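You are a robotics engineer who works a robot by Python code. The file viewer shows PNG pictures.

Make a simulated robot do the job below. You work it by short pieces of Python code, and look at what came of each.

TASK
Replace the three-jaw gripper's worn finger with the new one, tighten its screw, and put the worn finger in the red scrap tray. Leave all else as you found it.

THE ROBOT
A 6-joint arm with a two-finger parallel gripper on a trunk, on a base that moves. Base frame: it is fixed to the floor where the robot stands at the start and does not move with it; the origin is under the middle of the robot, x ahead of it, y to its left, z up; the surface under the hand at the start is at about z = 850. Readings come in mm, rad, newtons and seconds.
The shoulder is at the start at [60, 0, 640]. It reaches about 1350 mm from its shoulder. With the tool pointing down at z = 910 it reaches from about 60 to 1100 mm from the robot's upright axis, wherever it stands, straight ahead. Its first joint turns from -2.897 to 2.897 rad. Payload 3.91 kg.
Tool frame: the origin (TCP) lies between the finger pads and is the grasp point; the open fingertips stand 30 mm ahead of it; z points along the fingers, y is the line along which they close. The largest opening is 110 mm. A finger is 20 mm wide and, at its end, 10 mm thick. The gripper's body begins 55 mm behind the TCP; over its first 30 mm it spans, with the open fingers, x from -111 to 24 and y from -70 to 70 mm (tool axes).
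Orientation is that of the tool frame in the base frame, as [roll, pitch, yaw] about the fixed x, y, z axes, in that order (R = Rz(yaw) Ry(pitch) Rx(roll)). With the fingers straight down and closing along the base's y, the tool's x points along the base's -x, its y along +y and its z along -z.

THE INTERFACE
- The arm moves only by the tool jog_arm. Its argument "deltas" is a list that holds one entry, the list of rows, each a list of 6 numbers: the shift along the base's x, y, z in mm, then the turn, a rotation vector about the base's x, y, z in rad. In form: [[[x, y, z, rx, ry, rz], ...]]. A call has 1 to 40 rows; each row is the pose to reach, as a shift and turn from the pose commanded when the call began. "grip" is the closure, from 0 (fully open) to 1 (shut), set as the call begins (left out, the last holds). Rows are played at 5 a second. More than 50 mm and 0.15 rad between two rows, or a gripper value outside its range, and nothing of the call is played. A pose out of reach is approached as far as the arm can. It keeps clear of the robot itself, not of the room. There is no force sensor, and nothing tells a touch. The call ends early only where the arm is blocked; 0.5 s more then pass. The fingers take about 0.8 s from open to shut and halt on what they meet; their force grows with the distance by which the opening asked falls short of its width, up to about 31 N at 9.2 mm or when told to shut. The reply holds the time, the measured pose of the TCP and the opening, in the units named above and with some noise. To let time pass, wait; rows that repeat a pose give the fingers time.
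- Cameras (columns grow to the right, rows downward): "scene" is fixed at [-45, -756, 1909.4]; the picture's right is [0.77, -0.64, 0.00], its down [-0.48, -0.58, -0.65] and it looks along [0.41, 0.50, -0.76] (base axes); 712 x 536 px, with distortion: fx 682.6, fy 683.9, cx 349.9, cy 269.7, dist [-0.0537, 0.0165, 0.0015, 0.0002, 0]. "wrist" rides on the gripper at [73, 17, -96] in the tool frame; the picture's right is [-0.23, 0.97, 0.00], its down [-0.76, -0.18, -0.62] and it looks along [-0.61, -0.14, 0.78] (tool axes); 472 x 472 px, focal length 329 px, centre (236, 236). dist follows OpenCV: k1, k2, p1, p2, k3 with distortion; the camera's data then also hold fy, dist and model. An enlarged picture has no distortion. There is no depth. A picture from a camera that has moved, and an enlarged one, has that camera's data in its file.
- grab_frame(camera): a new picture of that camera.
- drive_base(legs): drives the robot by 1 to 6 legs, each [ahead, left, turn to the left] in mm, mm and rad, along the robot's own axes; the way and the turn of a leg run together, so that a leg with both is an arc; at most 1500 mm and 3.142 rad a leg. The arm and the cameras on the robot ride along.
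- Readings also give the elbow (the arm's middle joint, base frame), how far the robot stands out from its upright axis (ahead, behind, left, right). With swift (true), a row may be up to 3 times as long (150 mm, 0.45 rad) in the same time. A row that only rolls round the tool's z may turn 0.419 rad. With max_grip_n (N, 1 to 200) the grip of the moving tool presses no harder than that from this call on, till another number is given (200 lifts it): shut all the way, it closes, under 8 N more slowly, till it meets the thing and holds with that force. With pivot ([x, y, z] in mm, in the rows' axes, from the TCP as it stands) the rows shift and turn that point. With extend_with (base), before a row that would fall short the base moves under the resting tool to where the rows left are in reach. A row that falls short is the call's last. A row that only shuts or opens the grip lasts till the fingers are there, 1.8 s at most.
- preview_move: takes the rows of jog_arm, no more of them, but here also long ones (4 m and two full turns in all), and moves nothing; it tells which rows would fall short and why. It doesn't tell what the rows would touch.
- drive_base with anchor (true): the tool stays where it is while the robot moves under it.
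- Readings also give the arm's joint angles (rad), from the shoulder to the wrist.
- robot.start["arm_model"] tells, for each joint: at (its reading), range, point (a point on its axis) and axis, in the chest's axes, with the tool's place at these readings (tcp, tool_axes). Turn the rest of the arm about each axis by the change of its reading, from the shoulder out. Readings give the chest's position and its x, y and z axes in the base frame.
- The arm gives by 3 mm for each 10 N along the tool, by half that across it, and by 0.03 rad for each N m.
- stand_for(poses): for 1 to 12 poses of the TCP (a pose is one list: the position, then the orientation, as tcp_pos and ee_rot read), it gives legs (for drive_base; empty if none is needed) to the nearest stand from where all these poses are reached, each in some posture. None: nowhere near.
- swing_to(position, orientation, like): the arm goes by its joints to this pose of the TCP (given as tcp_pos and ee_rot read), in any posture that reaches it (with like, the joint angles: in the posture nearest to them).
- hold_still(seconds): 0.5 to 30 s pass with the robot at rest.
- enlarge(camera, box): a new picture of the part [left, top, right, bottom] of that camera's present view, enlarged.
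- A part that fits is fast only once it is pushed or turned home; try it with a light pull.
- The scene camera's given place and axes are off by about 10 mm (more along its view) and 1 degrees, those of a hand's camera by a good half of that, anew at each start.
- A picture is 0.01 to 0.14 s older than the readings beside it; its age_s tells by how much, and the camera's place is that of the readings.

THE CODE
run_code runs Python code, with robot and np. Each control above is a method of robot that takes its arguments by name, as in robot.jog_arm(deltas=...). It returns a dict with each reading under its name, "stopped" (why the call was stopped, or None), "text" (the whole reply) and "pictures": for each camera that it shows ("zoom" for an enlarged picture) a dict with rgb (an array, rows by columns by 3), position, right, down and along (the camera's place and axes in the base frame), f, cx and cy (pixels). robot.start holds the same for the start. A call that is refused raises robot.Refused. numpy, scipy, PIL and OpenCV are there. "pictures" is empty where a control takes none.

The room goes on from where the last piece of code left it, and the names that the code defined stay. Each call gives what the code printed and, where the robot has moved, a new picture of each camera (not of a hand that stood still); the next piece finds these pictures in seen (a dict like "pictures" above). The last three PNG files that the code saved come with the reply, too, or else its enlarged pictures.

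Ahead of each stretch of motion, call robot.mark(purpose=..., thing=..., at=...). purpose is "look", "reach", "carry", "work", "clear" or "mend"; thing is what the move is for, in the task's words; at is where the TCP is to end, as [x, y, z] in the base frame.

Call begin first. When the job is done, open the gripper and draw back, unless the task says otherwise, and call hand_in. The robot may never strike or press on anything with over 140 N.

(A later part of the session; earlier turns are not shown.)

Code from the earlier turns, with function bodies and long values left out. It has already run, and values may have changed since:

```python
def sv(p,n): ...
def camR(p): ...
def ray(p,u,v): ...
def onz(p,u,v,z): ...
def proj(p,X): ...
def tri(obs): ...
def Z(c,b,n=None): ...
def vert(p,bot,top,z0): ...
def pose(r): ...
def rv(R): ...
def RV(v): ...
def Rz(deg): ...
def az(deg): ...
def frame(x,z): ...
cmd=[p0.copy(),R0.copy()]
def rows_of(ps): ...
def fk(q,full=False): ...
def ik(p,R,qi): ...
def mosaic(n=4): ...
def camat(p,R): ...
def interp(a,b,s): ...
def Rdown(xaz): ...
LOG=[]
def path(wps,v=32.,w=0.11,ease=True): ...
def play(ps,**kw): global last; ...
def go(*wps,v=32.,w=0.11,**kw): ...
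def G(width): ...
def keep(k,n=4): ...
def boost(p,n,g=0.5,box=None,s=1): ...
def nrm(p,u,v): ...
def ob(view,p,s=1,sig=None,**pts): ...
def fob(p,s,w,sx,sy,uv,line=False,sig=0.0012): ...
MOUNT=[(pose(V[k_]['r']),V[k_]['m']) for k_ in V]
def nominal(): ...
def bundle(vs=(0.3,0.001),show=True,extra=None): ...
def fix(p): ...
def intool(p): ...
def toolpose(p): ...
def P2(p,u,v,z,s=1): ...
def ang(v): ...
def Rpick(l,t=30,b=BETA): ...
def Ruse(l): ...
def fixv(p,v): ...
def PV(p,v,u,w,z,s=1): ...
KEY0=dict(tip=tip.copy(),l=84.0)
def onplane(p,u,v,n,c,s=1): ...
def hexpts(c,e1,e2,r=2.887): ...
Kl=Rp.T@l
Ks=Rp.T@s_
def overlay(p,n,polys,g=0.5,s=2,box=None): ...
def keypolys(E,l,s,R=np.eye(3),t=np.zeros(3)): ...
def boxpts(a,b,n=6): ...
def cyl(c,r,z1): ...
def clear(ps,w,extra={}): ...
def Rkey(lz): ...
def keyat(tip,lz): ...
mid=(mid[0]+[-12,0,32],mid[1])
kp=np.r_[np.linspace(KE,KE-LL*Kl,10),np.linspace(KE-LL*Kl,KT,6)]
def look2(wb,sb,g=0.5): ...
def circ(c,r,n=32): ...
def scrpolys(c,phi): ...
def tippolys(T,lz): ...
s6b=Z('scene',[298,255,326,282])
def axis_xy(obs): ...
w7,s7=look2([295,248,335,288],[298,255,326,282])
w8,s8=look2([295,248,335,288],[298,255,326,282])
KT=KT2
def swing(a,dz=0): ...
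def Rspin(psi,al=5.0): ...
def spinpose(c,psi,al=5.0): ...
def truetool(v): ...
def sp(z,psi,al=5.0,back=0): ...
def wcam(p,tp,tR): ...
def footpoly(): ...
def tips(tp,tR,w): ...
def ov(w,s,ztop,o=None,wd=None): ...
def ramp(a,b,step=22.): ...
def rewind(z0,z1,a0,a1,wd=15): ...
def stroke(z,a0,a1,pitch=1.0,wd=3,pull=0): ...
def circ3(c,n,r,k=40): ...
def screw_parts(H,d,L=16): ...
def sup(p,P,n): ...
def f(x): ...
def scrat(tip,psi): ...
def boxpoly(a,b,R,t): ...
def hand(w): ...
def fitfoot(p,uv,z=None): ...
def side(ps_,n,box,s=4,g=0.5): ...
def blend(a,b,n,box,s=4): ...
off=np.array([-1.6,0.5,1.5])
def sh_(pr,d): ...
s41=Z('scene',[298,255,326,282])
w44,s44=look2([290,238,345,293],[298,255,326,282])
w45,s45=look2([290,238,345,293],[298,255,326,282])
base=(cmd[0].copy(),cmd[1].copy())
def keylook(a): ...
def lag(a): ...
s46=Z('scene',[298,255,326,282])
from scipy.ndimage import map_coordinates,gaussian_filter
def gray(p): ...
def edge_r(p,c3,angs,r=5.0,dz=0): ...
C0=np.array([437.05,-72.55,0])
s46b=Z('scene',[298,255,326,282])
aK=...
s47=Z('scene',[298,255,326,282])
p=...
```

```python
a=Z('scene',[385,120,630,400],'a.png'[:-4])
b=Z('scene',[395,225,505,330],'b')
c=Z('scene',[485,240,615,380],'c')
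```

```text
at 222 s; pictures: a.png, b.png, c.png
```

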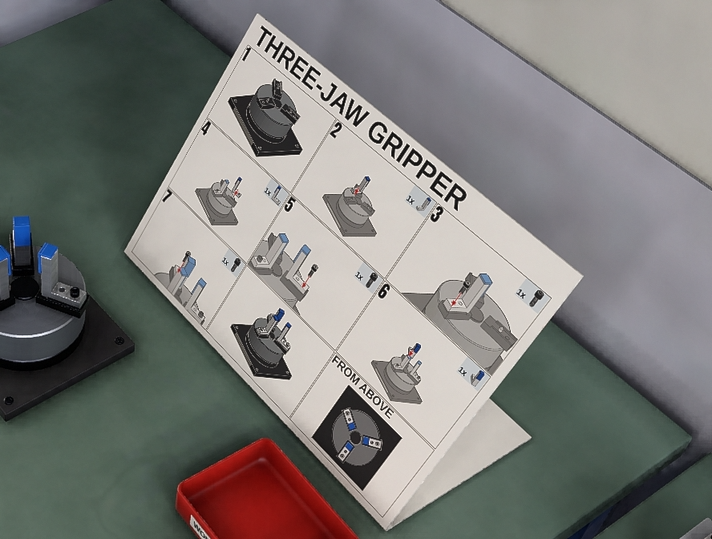

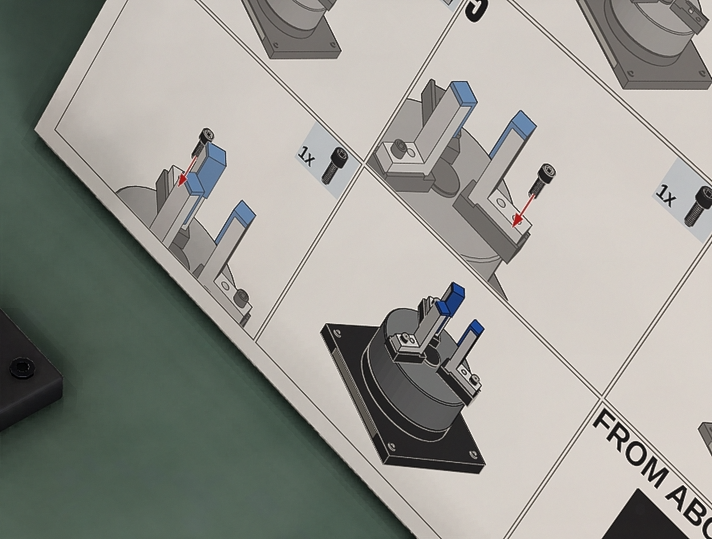

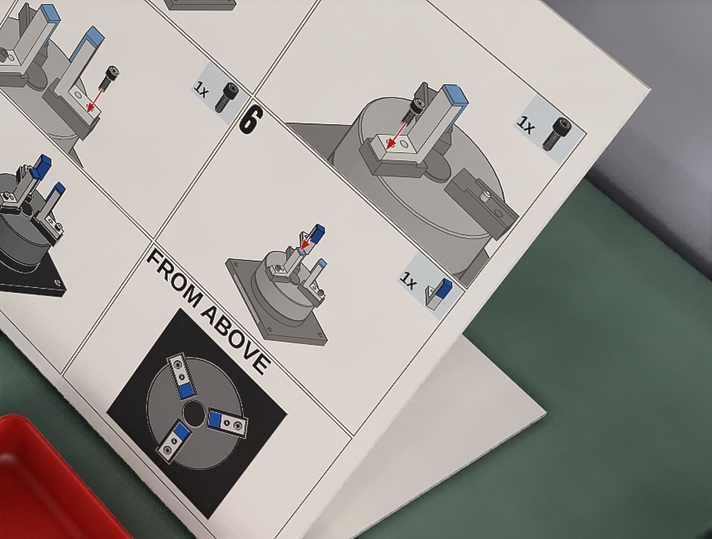

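```python
def avgpose(n=12):
    P=[];Rs=[]
    for i in range(n):
        r=robot.grab_frame(camera='wrist')
        if 'tcp_pos' not in r: return None
        p,R=pose(r);P.append(p-cmd[0]);Rs.append(rv(R@cmd[1].T)*1e3)
    return np.mean(P,0).round(2),np.std(P,0).round(2),np.mean(Rs,0).round(1),np.std(Rs,0).round(1)
print(avgpose())
S67=Z('scene',[255,235,335,300]);W67=Z('wrist',[255,215,345,305])
robot.mark(purpose='work',thing="the new finger's screw",at=[float(x) for x in swing(-74,-0.2)[0]])
play([swing(-70.5,-0.2),swing(-74,-0.2)]);aK=-74
print(avgpose())
w,s=keylook(aK)
S74=Z('scene',[255,235,335,300]);W74=Z('wrist',[255,215,345,305]);boost(W74,'c',0.5,s=2)
```

```text
None
t 222.9 cmd [371.7 -14.  984.4] err [-3.   1.7  1.7] rot [ 1.  9. -8.] w 3.8 
None
tangential lag -0.1 radial 3.5 rot z -8.1 roll 3.1
at 223 s; pictures: scene, wrist, a.png, b.png, c.png
```

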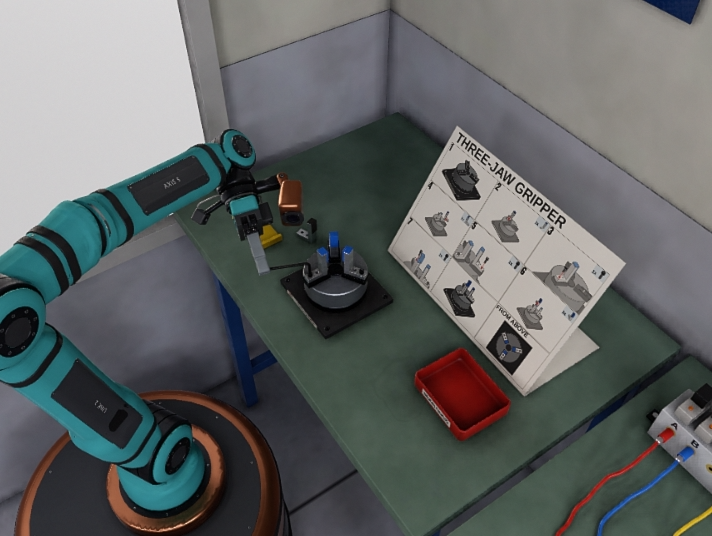

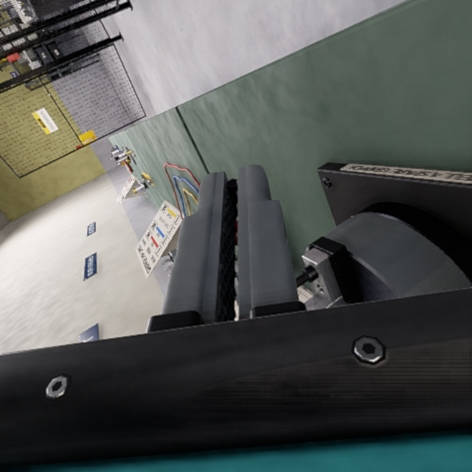

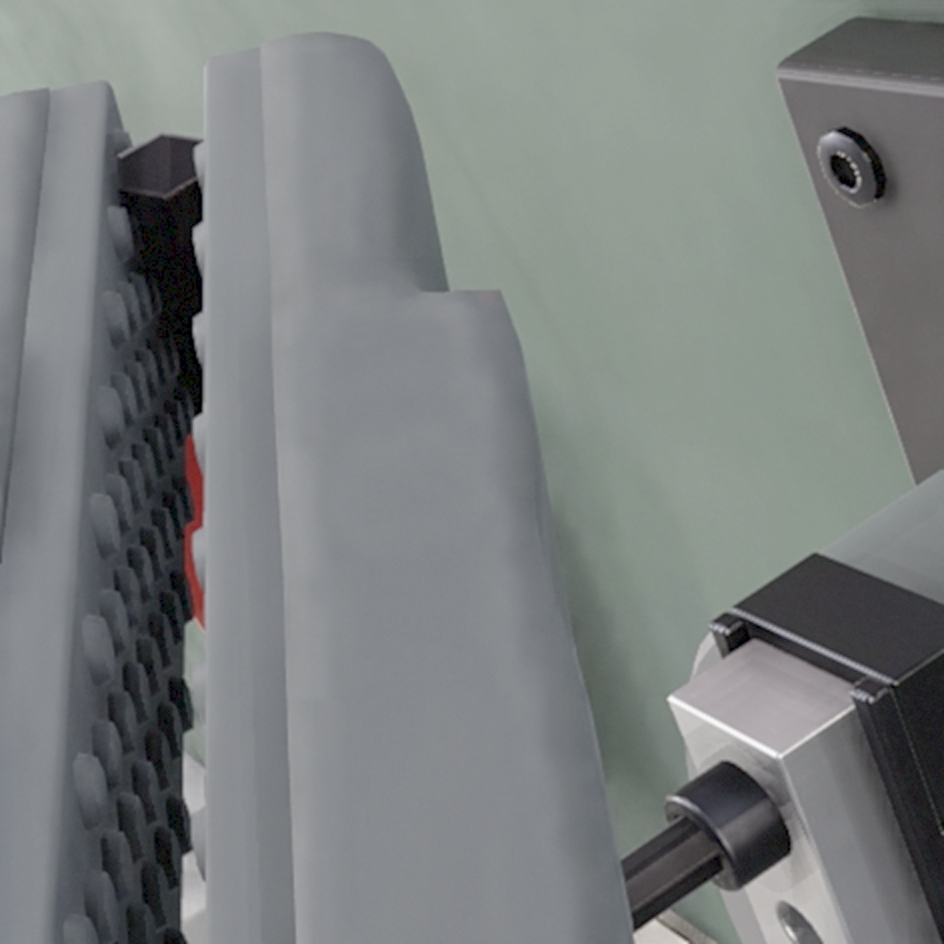

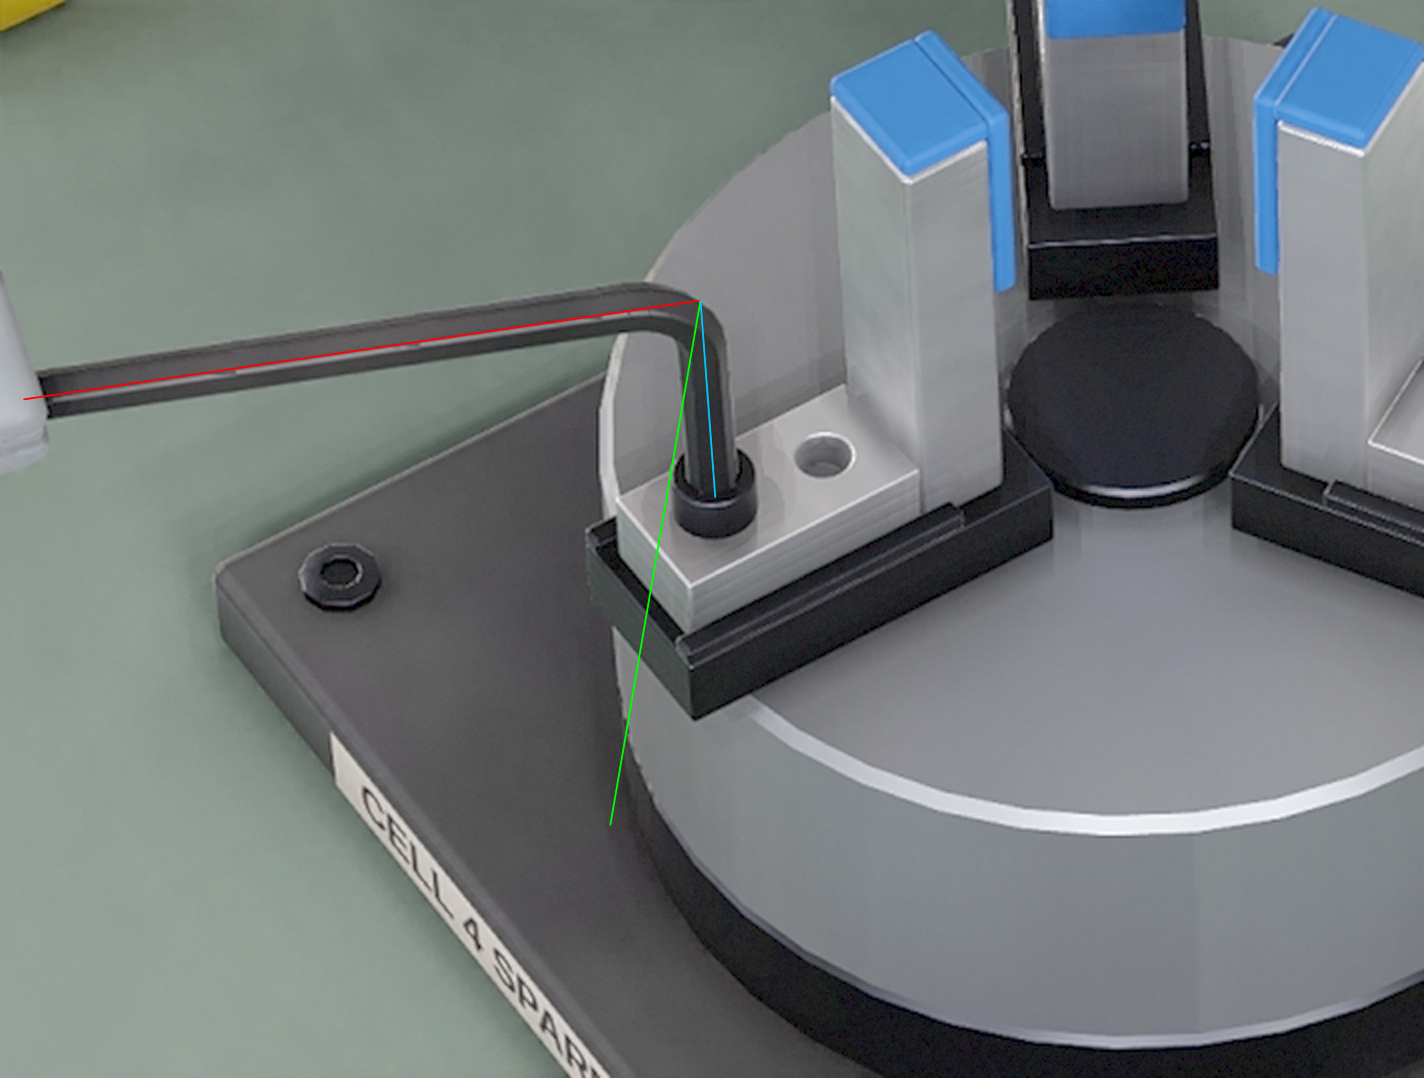

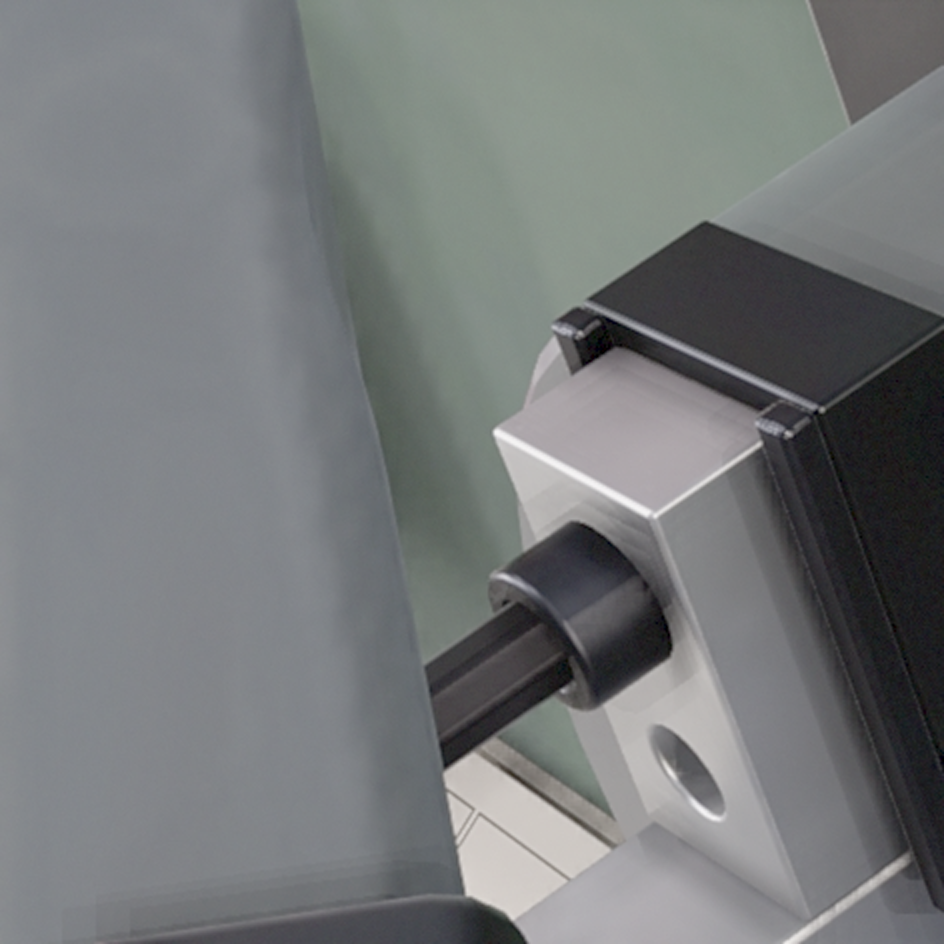

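```python
robot.mark(purpose='work',thing="the new finger's screw (lift the key for the next stroke)",at=[float(x) for x in swing(-74,13)[0]])
play([swing(-74,z) for z in (2,6,10.5,13)])
SL=Z('scene',[255,235,335,300]);WL=Z('wrist',[255,215,345,305]);boost(WL,'a',0.5,s=2)
s=Z('scene',[298,258,324,284]);boost(s,'b',0.4,s=2)
boost(SL,'c',0.5,s=2)
```

```text
t 224.4 cmd [371.7 -14.  997.6] err [-0.2 -0.6 -4.8] rot [25. 16.  6.] w 4.6
at 224 s; pictures: scene, wrist, a.png, b.png, c.png
```

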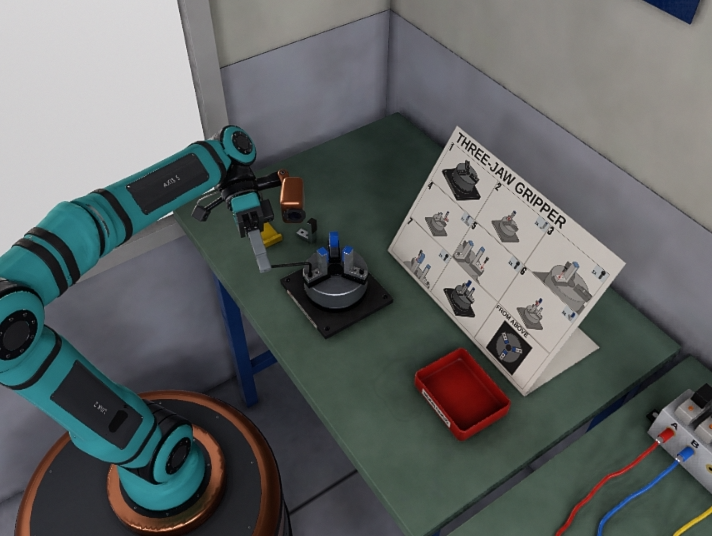

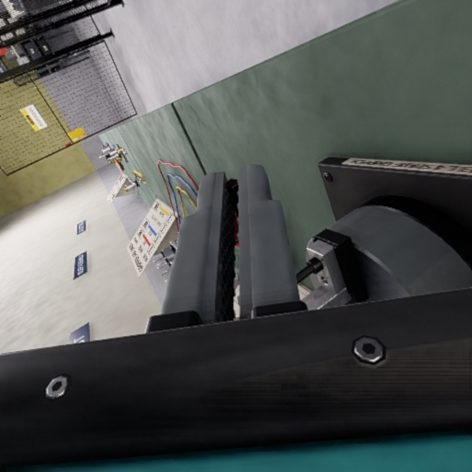

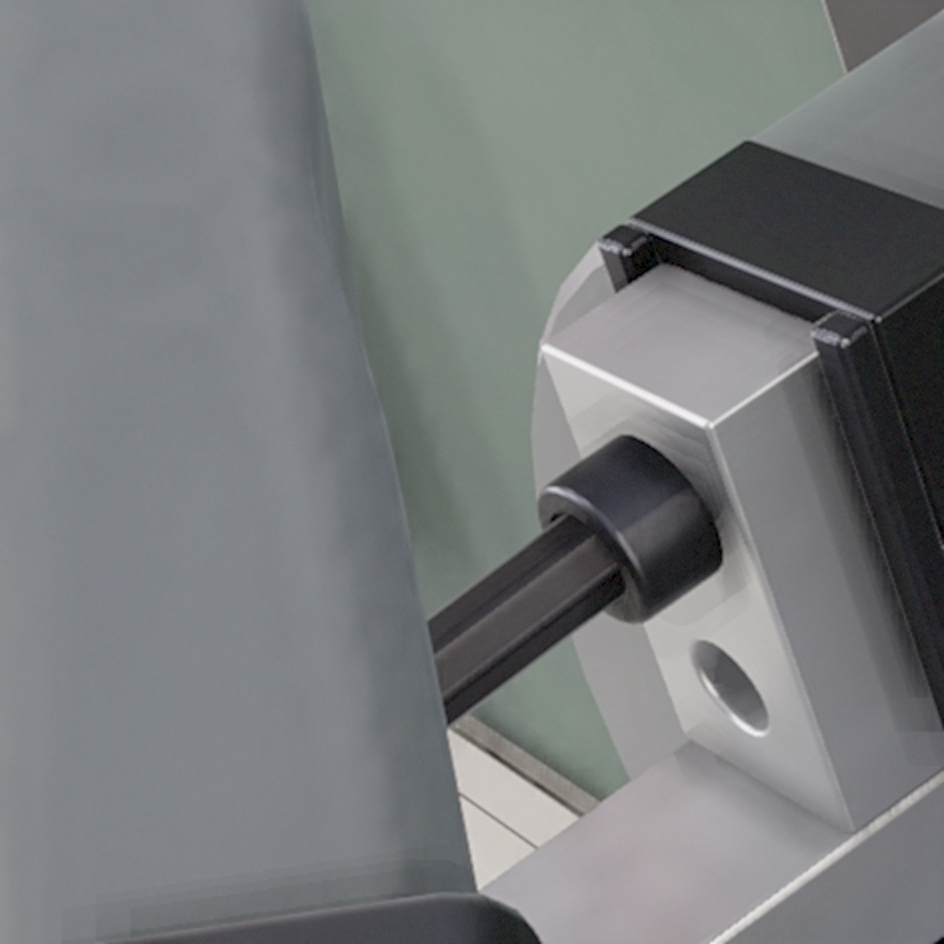

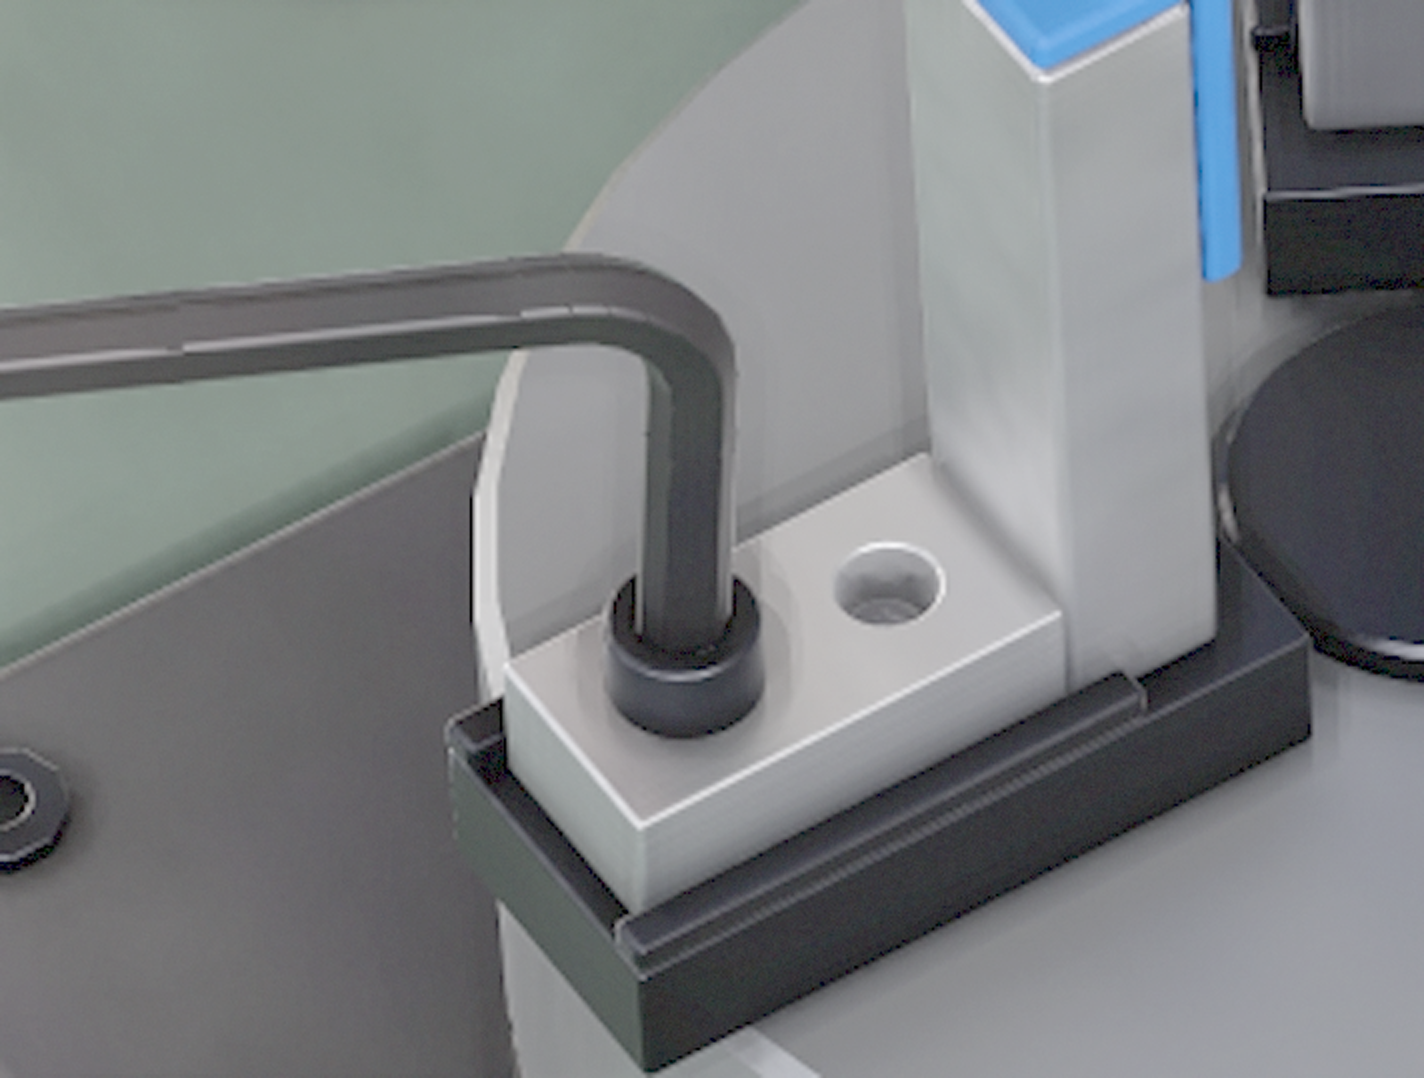

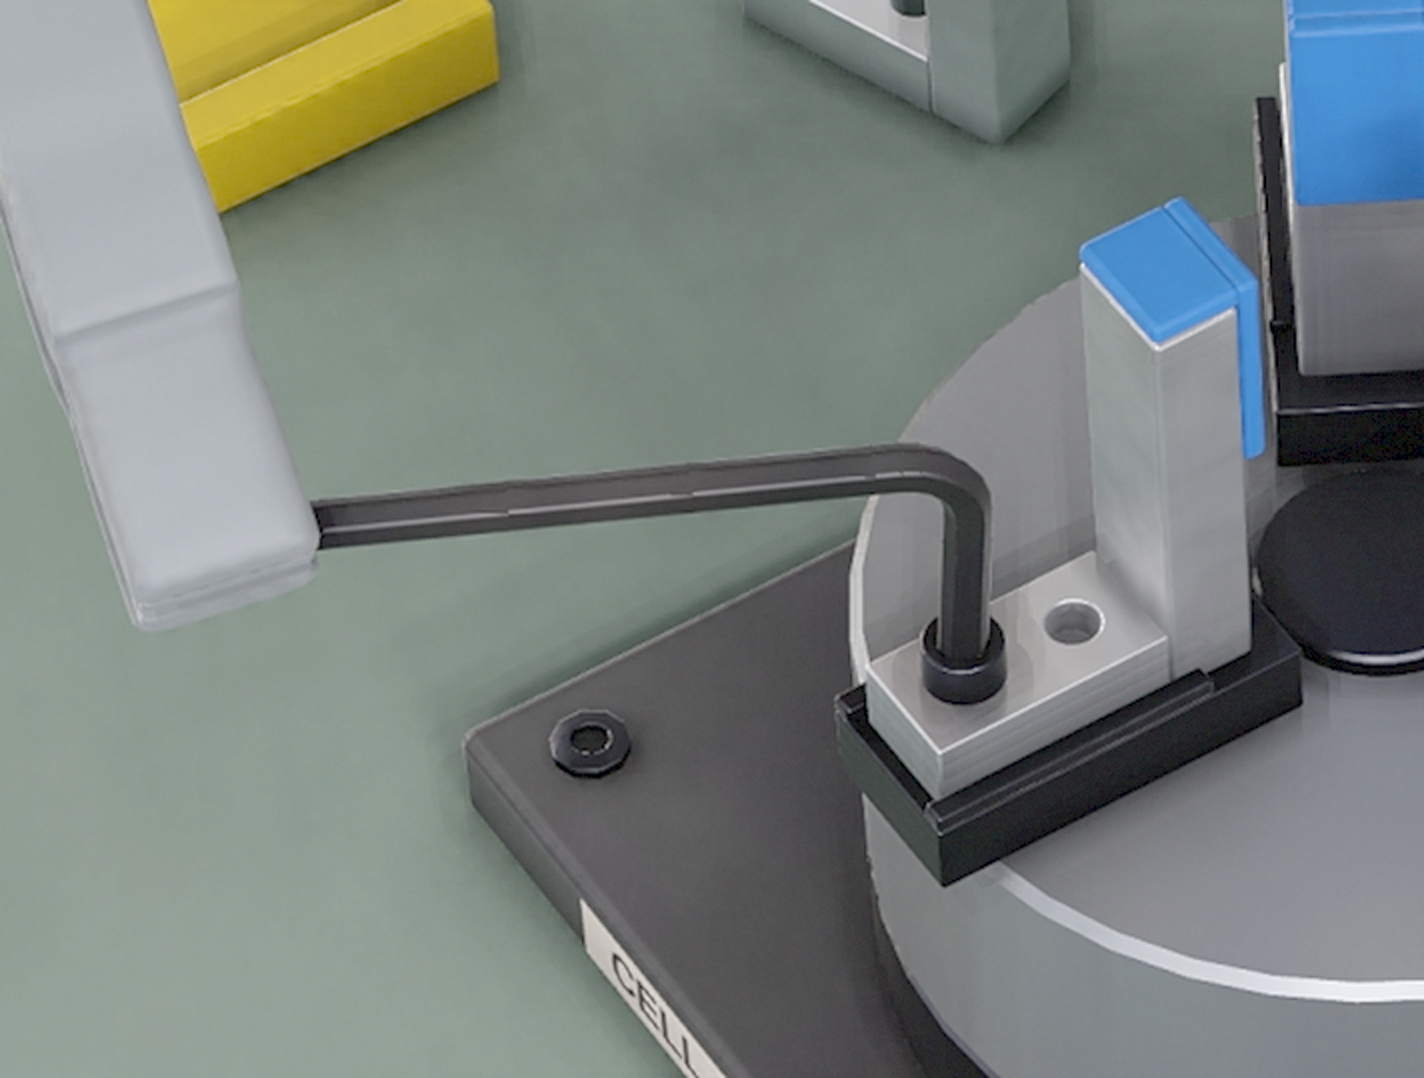

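```python
robot.mark(purpose='mend',thing='the hex key, bound in the screw',at=[float(x) for x in swing(-71.5,0.5)[0]])
play([swing(-74,8),swing(-73,3),swing(-71.5,0.5)]);aK=-71.5
SU=Z('scene',[255,235,335,300]);WU=Z('wrist',[255,215,345,305])
w,s=keylook(aK);boost(WU,'c',0.5,s=2)
```

```text
t 225.7 cmd [369.1 -17.  985.1] err [-2.2  2.8  2.7] rot [ 1. -0. -4.] w 4.0 
tangential lag -1.5 radial 3.2 rot z -3.5 roll -1.2
at 226 s; pictures: scene, wrist, a.png, b.png, c.png
```

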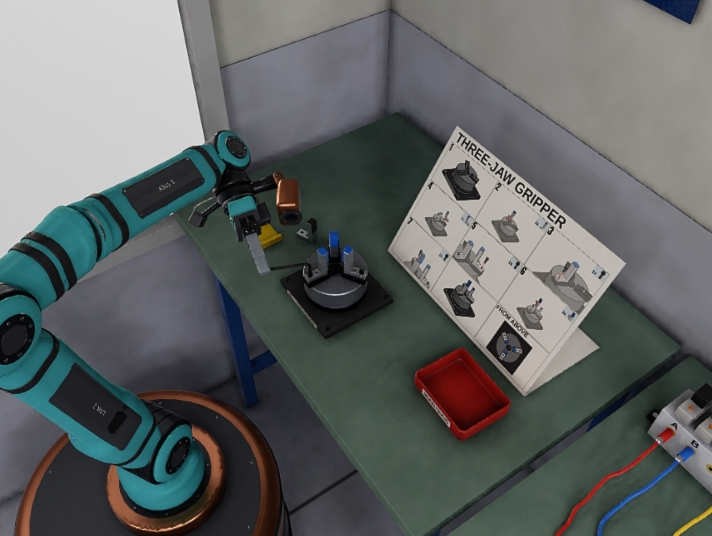

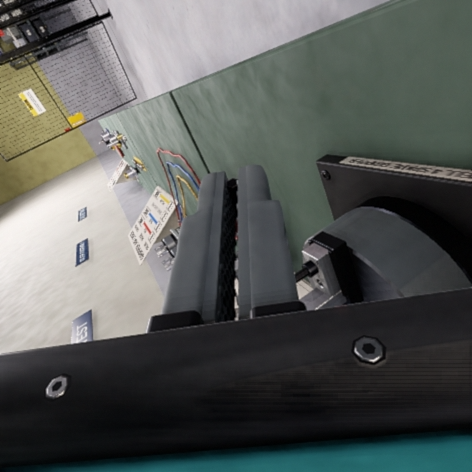

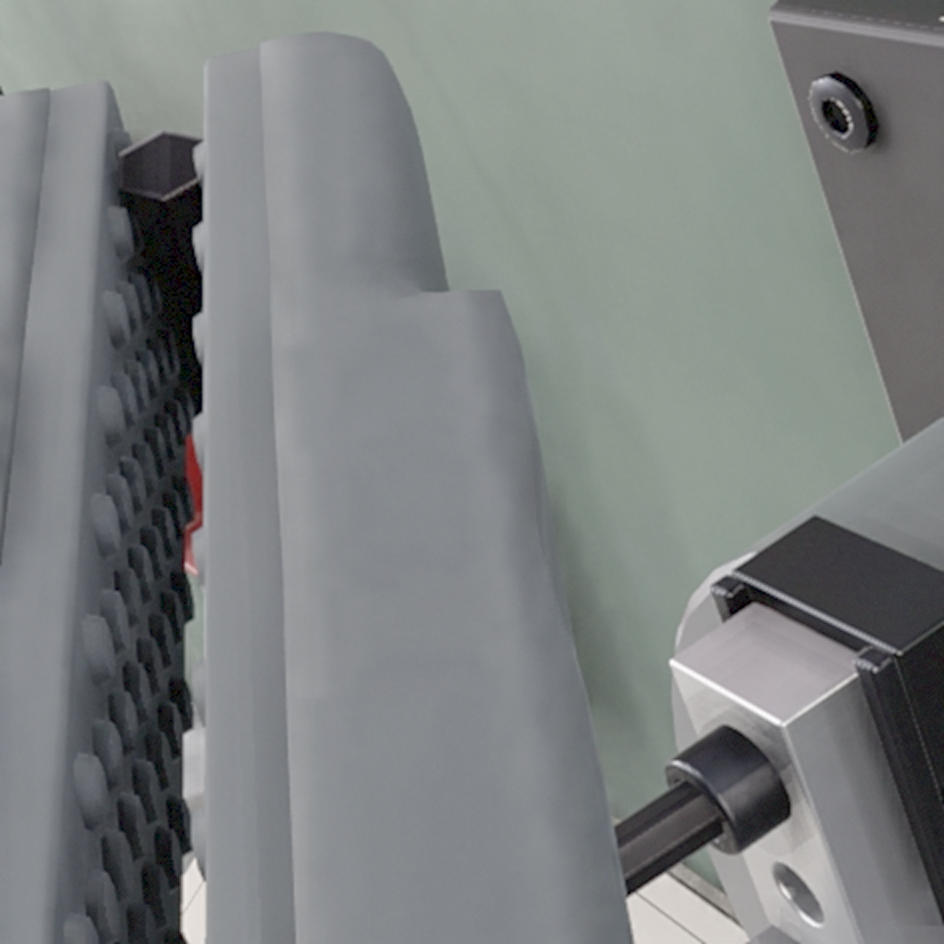

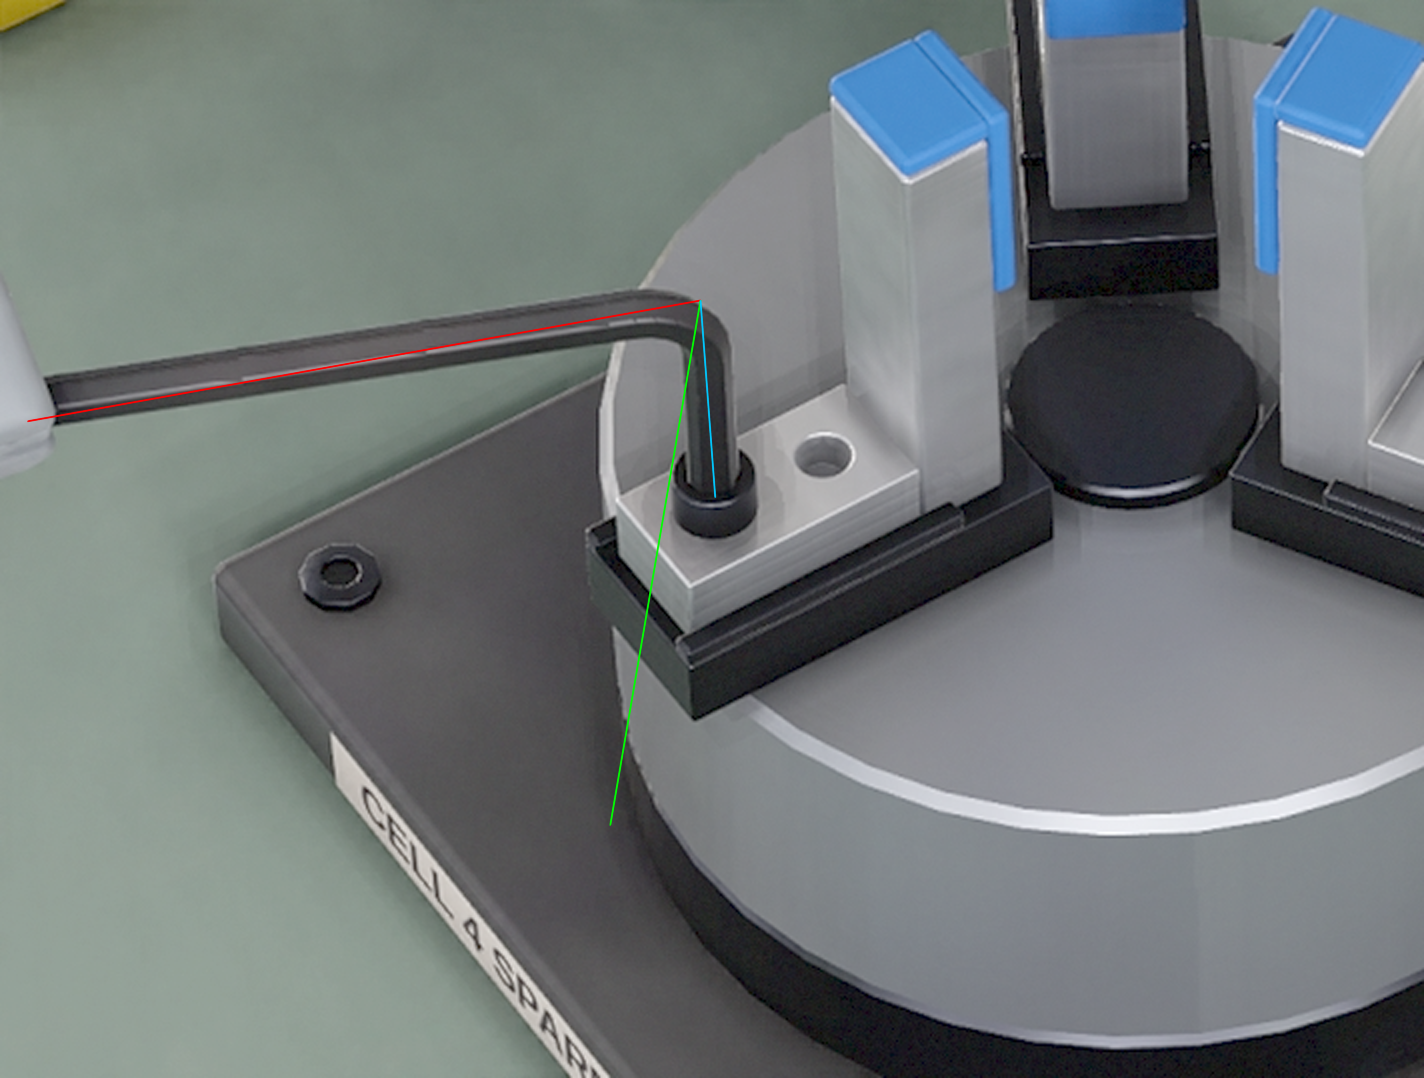

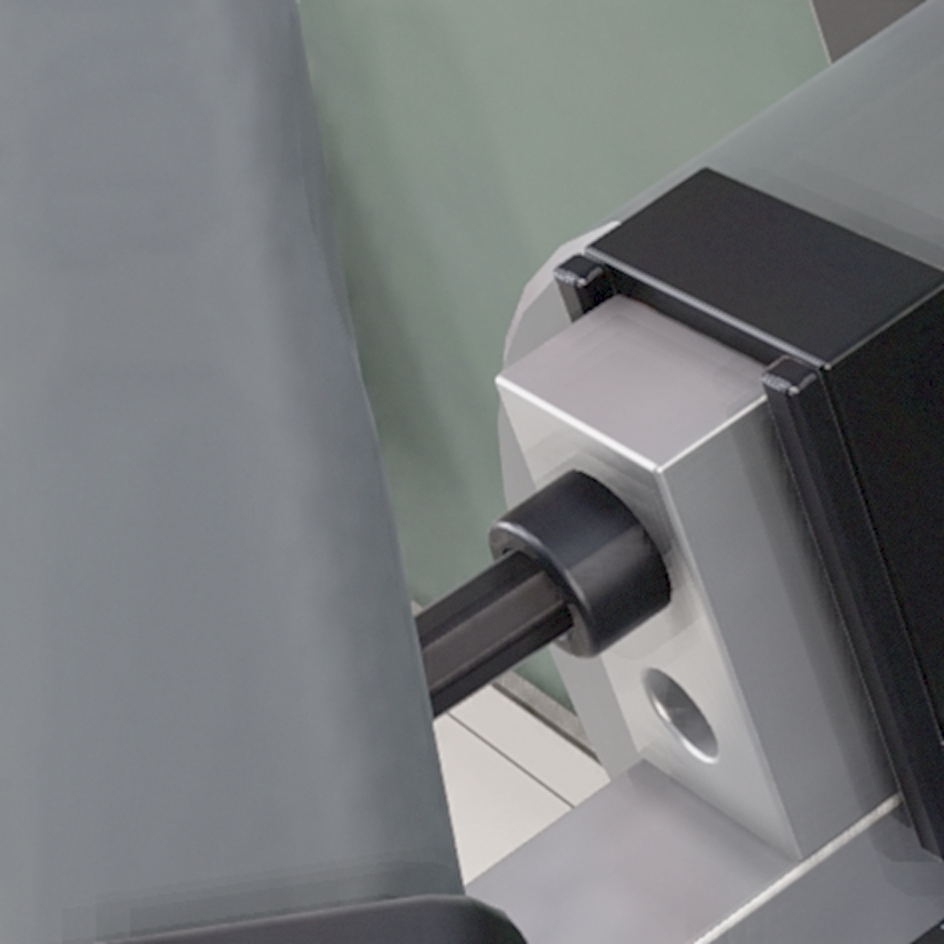

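```python
print('KT',KT,'off',off,'kp',np.array(kp).shape if not isinstance(kp,dict) else {k:v.shape for k,v in kp.items()}, 'mid',mid)
print(np.array(kp)[[0,-1]] if not isinstance(kp,dict) else '')
print(KEY0.keys()); print(KEY0['cmd3'])
for W in (W67,W74,WL,WU):
    T=intool(W);print(proj(T,KT),proj(T,KT+[0,0,2.5]))
```

```text
KT [-80.024  28.062  54.085] off [-1.6  0.5  1.5] kp (16, 3) mid (array([ 383.512,   55.497, 1008.969]), array([[-0.693,  0.703,  0.162],
       [ 0.506,  0.634, -0.585],
       [-0.514, -0.324, -0.794]]))
[[  8.83    0.     22.3  ]
 [-79.284  28.252  54.393]]
dict_keys(['tip', 'l', 'cmd', 'cmd2', 'cmd3'])
(array([457.347, 202.759, 885.737]), array([[ 0.189,  0.861,  0.472],
       [ 0.97 , -0.091, -0.224],
       [-0.15 ,  0.5  , -0.853]]))
[291.29  296.595] [287.689 281.688]
[291.29  296.595] [287.689 281.688]
[291.29  296.595] [287.689 281.688]
[291.29  296.595] [287.689 281.688]
at 226 s; pictures: none, as the robot has not moved
```

```python
print(Kl,Ks,len(MOUNT));print(np.array(kp).round(1))
Wh=MOUNT[-1][1]
def keymodel(th=0,dx=0,dz=0):
    D=RV([0,np.radians(th),0]);c=np.array([8.83,0,22.3])
    T=lambda P:(np.array(P)-c)@D.T+c+[dx,0,dz]
    return D,T
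def hexleg(T,p0,d,L,e1):
    e2=np.cross(d,e1);out=[]
    for k in range(6):
        v=2.887*(np.cos(np.radians(60*k))*e1+np.sin(np.radians(60*k))*e2)
        out.append(T(np.array([p0+v,p0+v+d*L])))
    return out
D,T=keymodel(0)
overlay(intool(Wh),'a',hexleg(T,KT,-Ks,22,Kl))
D,T=keymodel(2.87)
overlay(intool(WU),'b',hexleg(T,KT,-Ks,22,Kl))
D,T=keymodel(0)
overlay(intool(W74),'c',hexleg(T,KT,-Ks,22,Kl))
```

```text
[ 0.985 -0.    -0.174] [0.087 0.866 0.492] 35
[[  8.8   0.   22.3]
 [ -1.3   0.   24.1]
 [-11.4   0.   25.9]
 [-21.5   0.   27.6]
 [-31.6   0.   29.4]
 [-41.7   0.   31.2]
 [-51.8   0.   33. ]
 [-61.9   0.   34.8]
 [-72.1   0.   36.6]
 [-82.2   0.   38.3]
 [-82.2   0.   38.3]
 [-81.6   5.7  41.6]
 [-81.   11.3  44.8]
 [-80.4  17.   48. ]
 [-79.9  22.6  51.2]
 [-79.3  28.3  54.4]]
at 226 s; pictures: a.png, b.png, c.png
```

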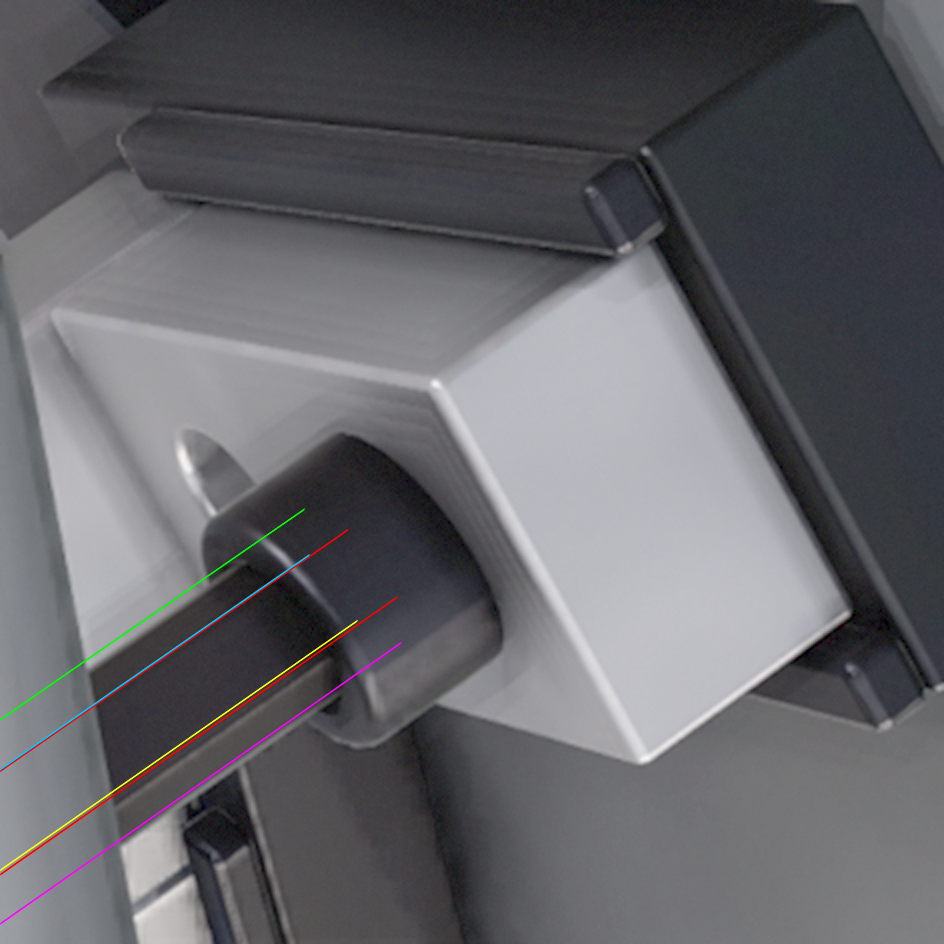

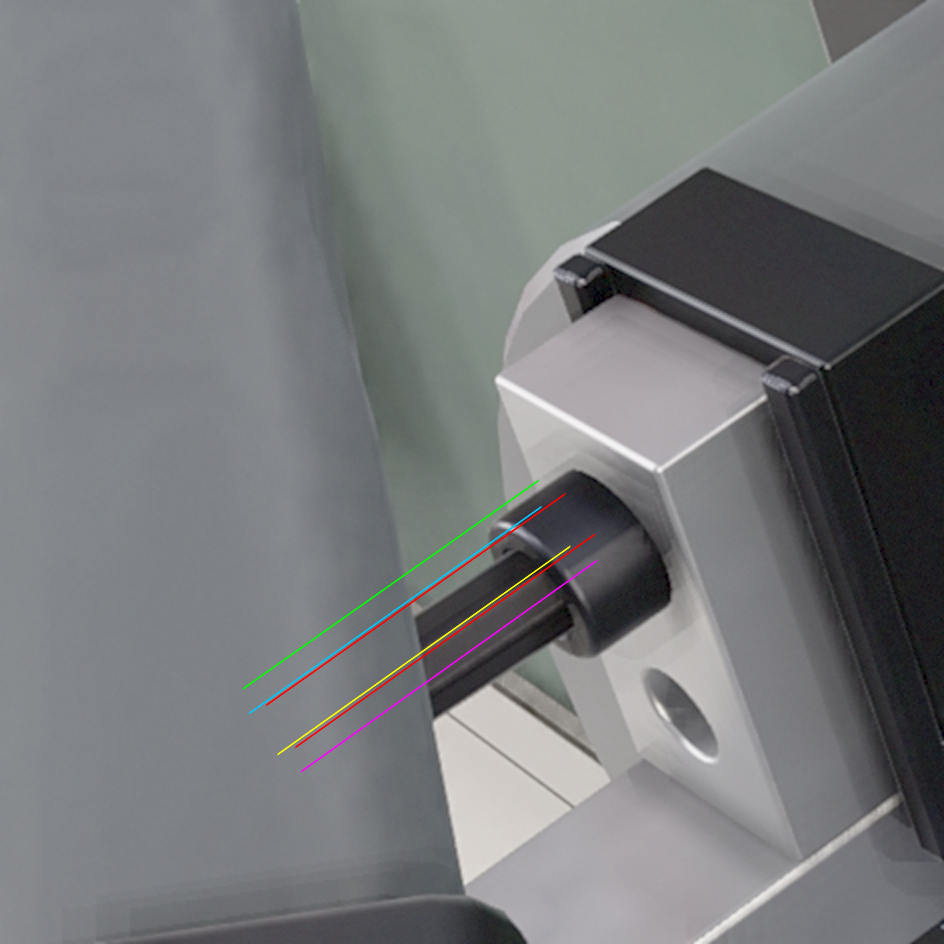

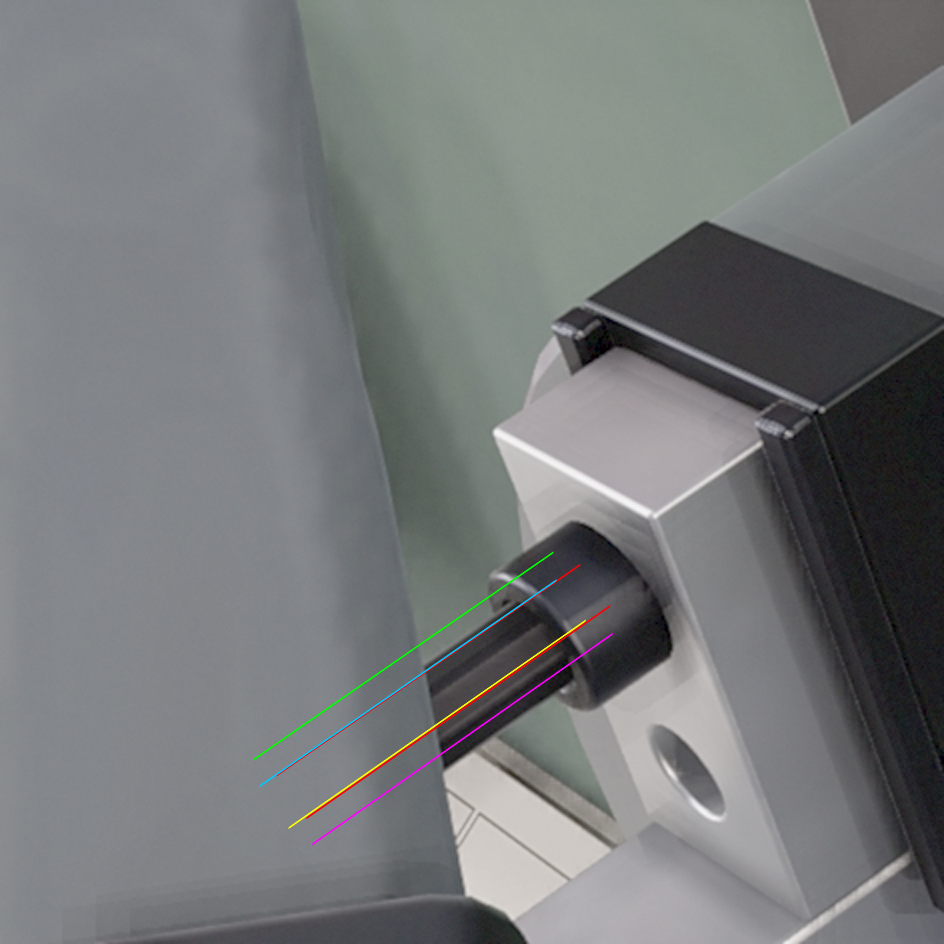

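```python
base0=(base[0].copy(),base[1].copy())
def adjust(pose_,th):
    D=RV([0,np.radians(th),0]);c=np.array([8.83,0,22.3])
    p,R=pose_;R2=R@D.T
    return (p+R@c-R2@c,R2)
TH=1.5
base=adjust(base0,TH)
print(swing(-71,0.5)[0]-cmd[0],rv(swing(-71,0.5)[1]@cmd[1].T))
robot.mark(purpose='mend',thing='the hex key, bound in the screw',at=[float(x) for x in swing(-71,7)[0]])
play([swing(-71,z) for z in (0.3,1.2,2.6,4.5,7)]);aK=-71
SL2=Z('scene',[255,235,335,300]);WL2=Z('wrist',[255,215,345,305])
D,T=keymodel(TH);overlay(intool(WL2),'a',hexleg(T,KT,-Ks,22,Kl))
s=Z('scene',[298,258,324,284]);boost(s,'b',0.4,s=2)
```

```text
[-1.007 -0.251  0.059] [-0.006 -0.012  0.031]
t 227.8 cmd [368.1 -17.3 991.7] err [-0.8  1.4  0.6] rot [ 2. -2. -3.] w 4.0
at 228 s; pictures: scene, wrist, a.png, b.png
```

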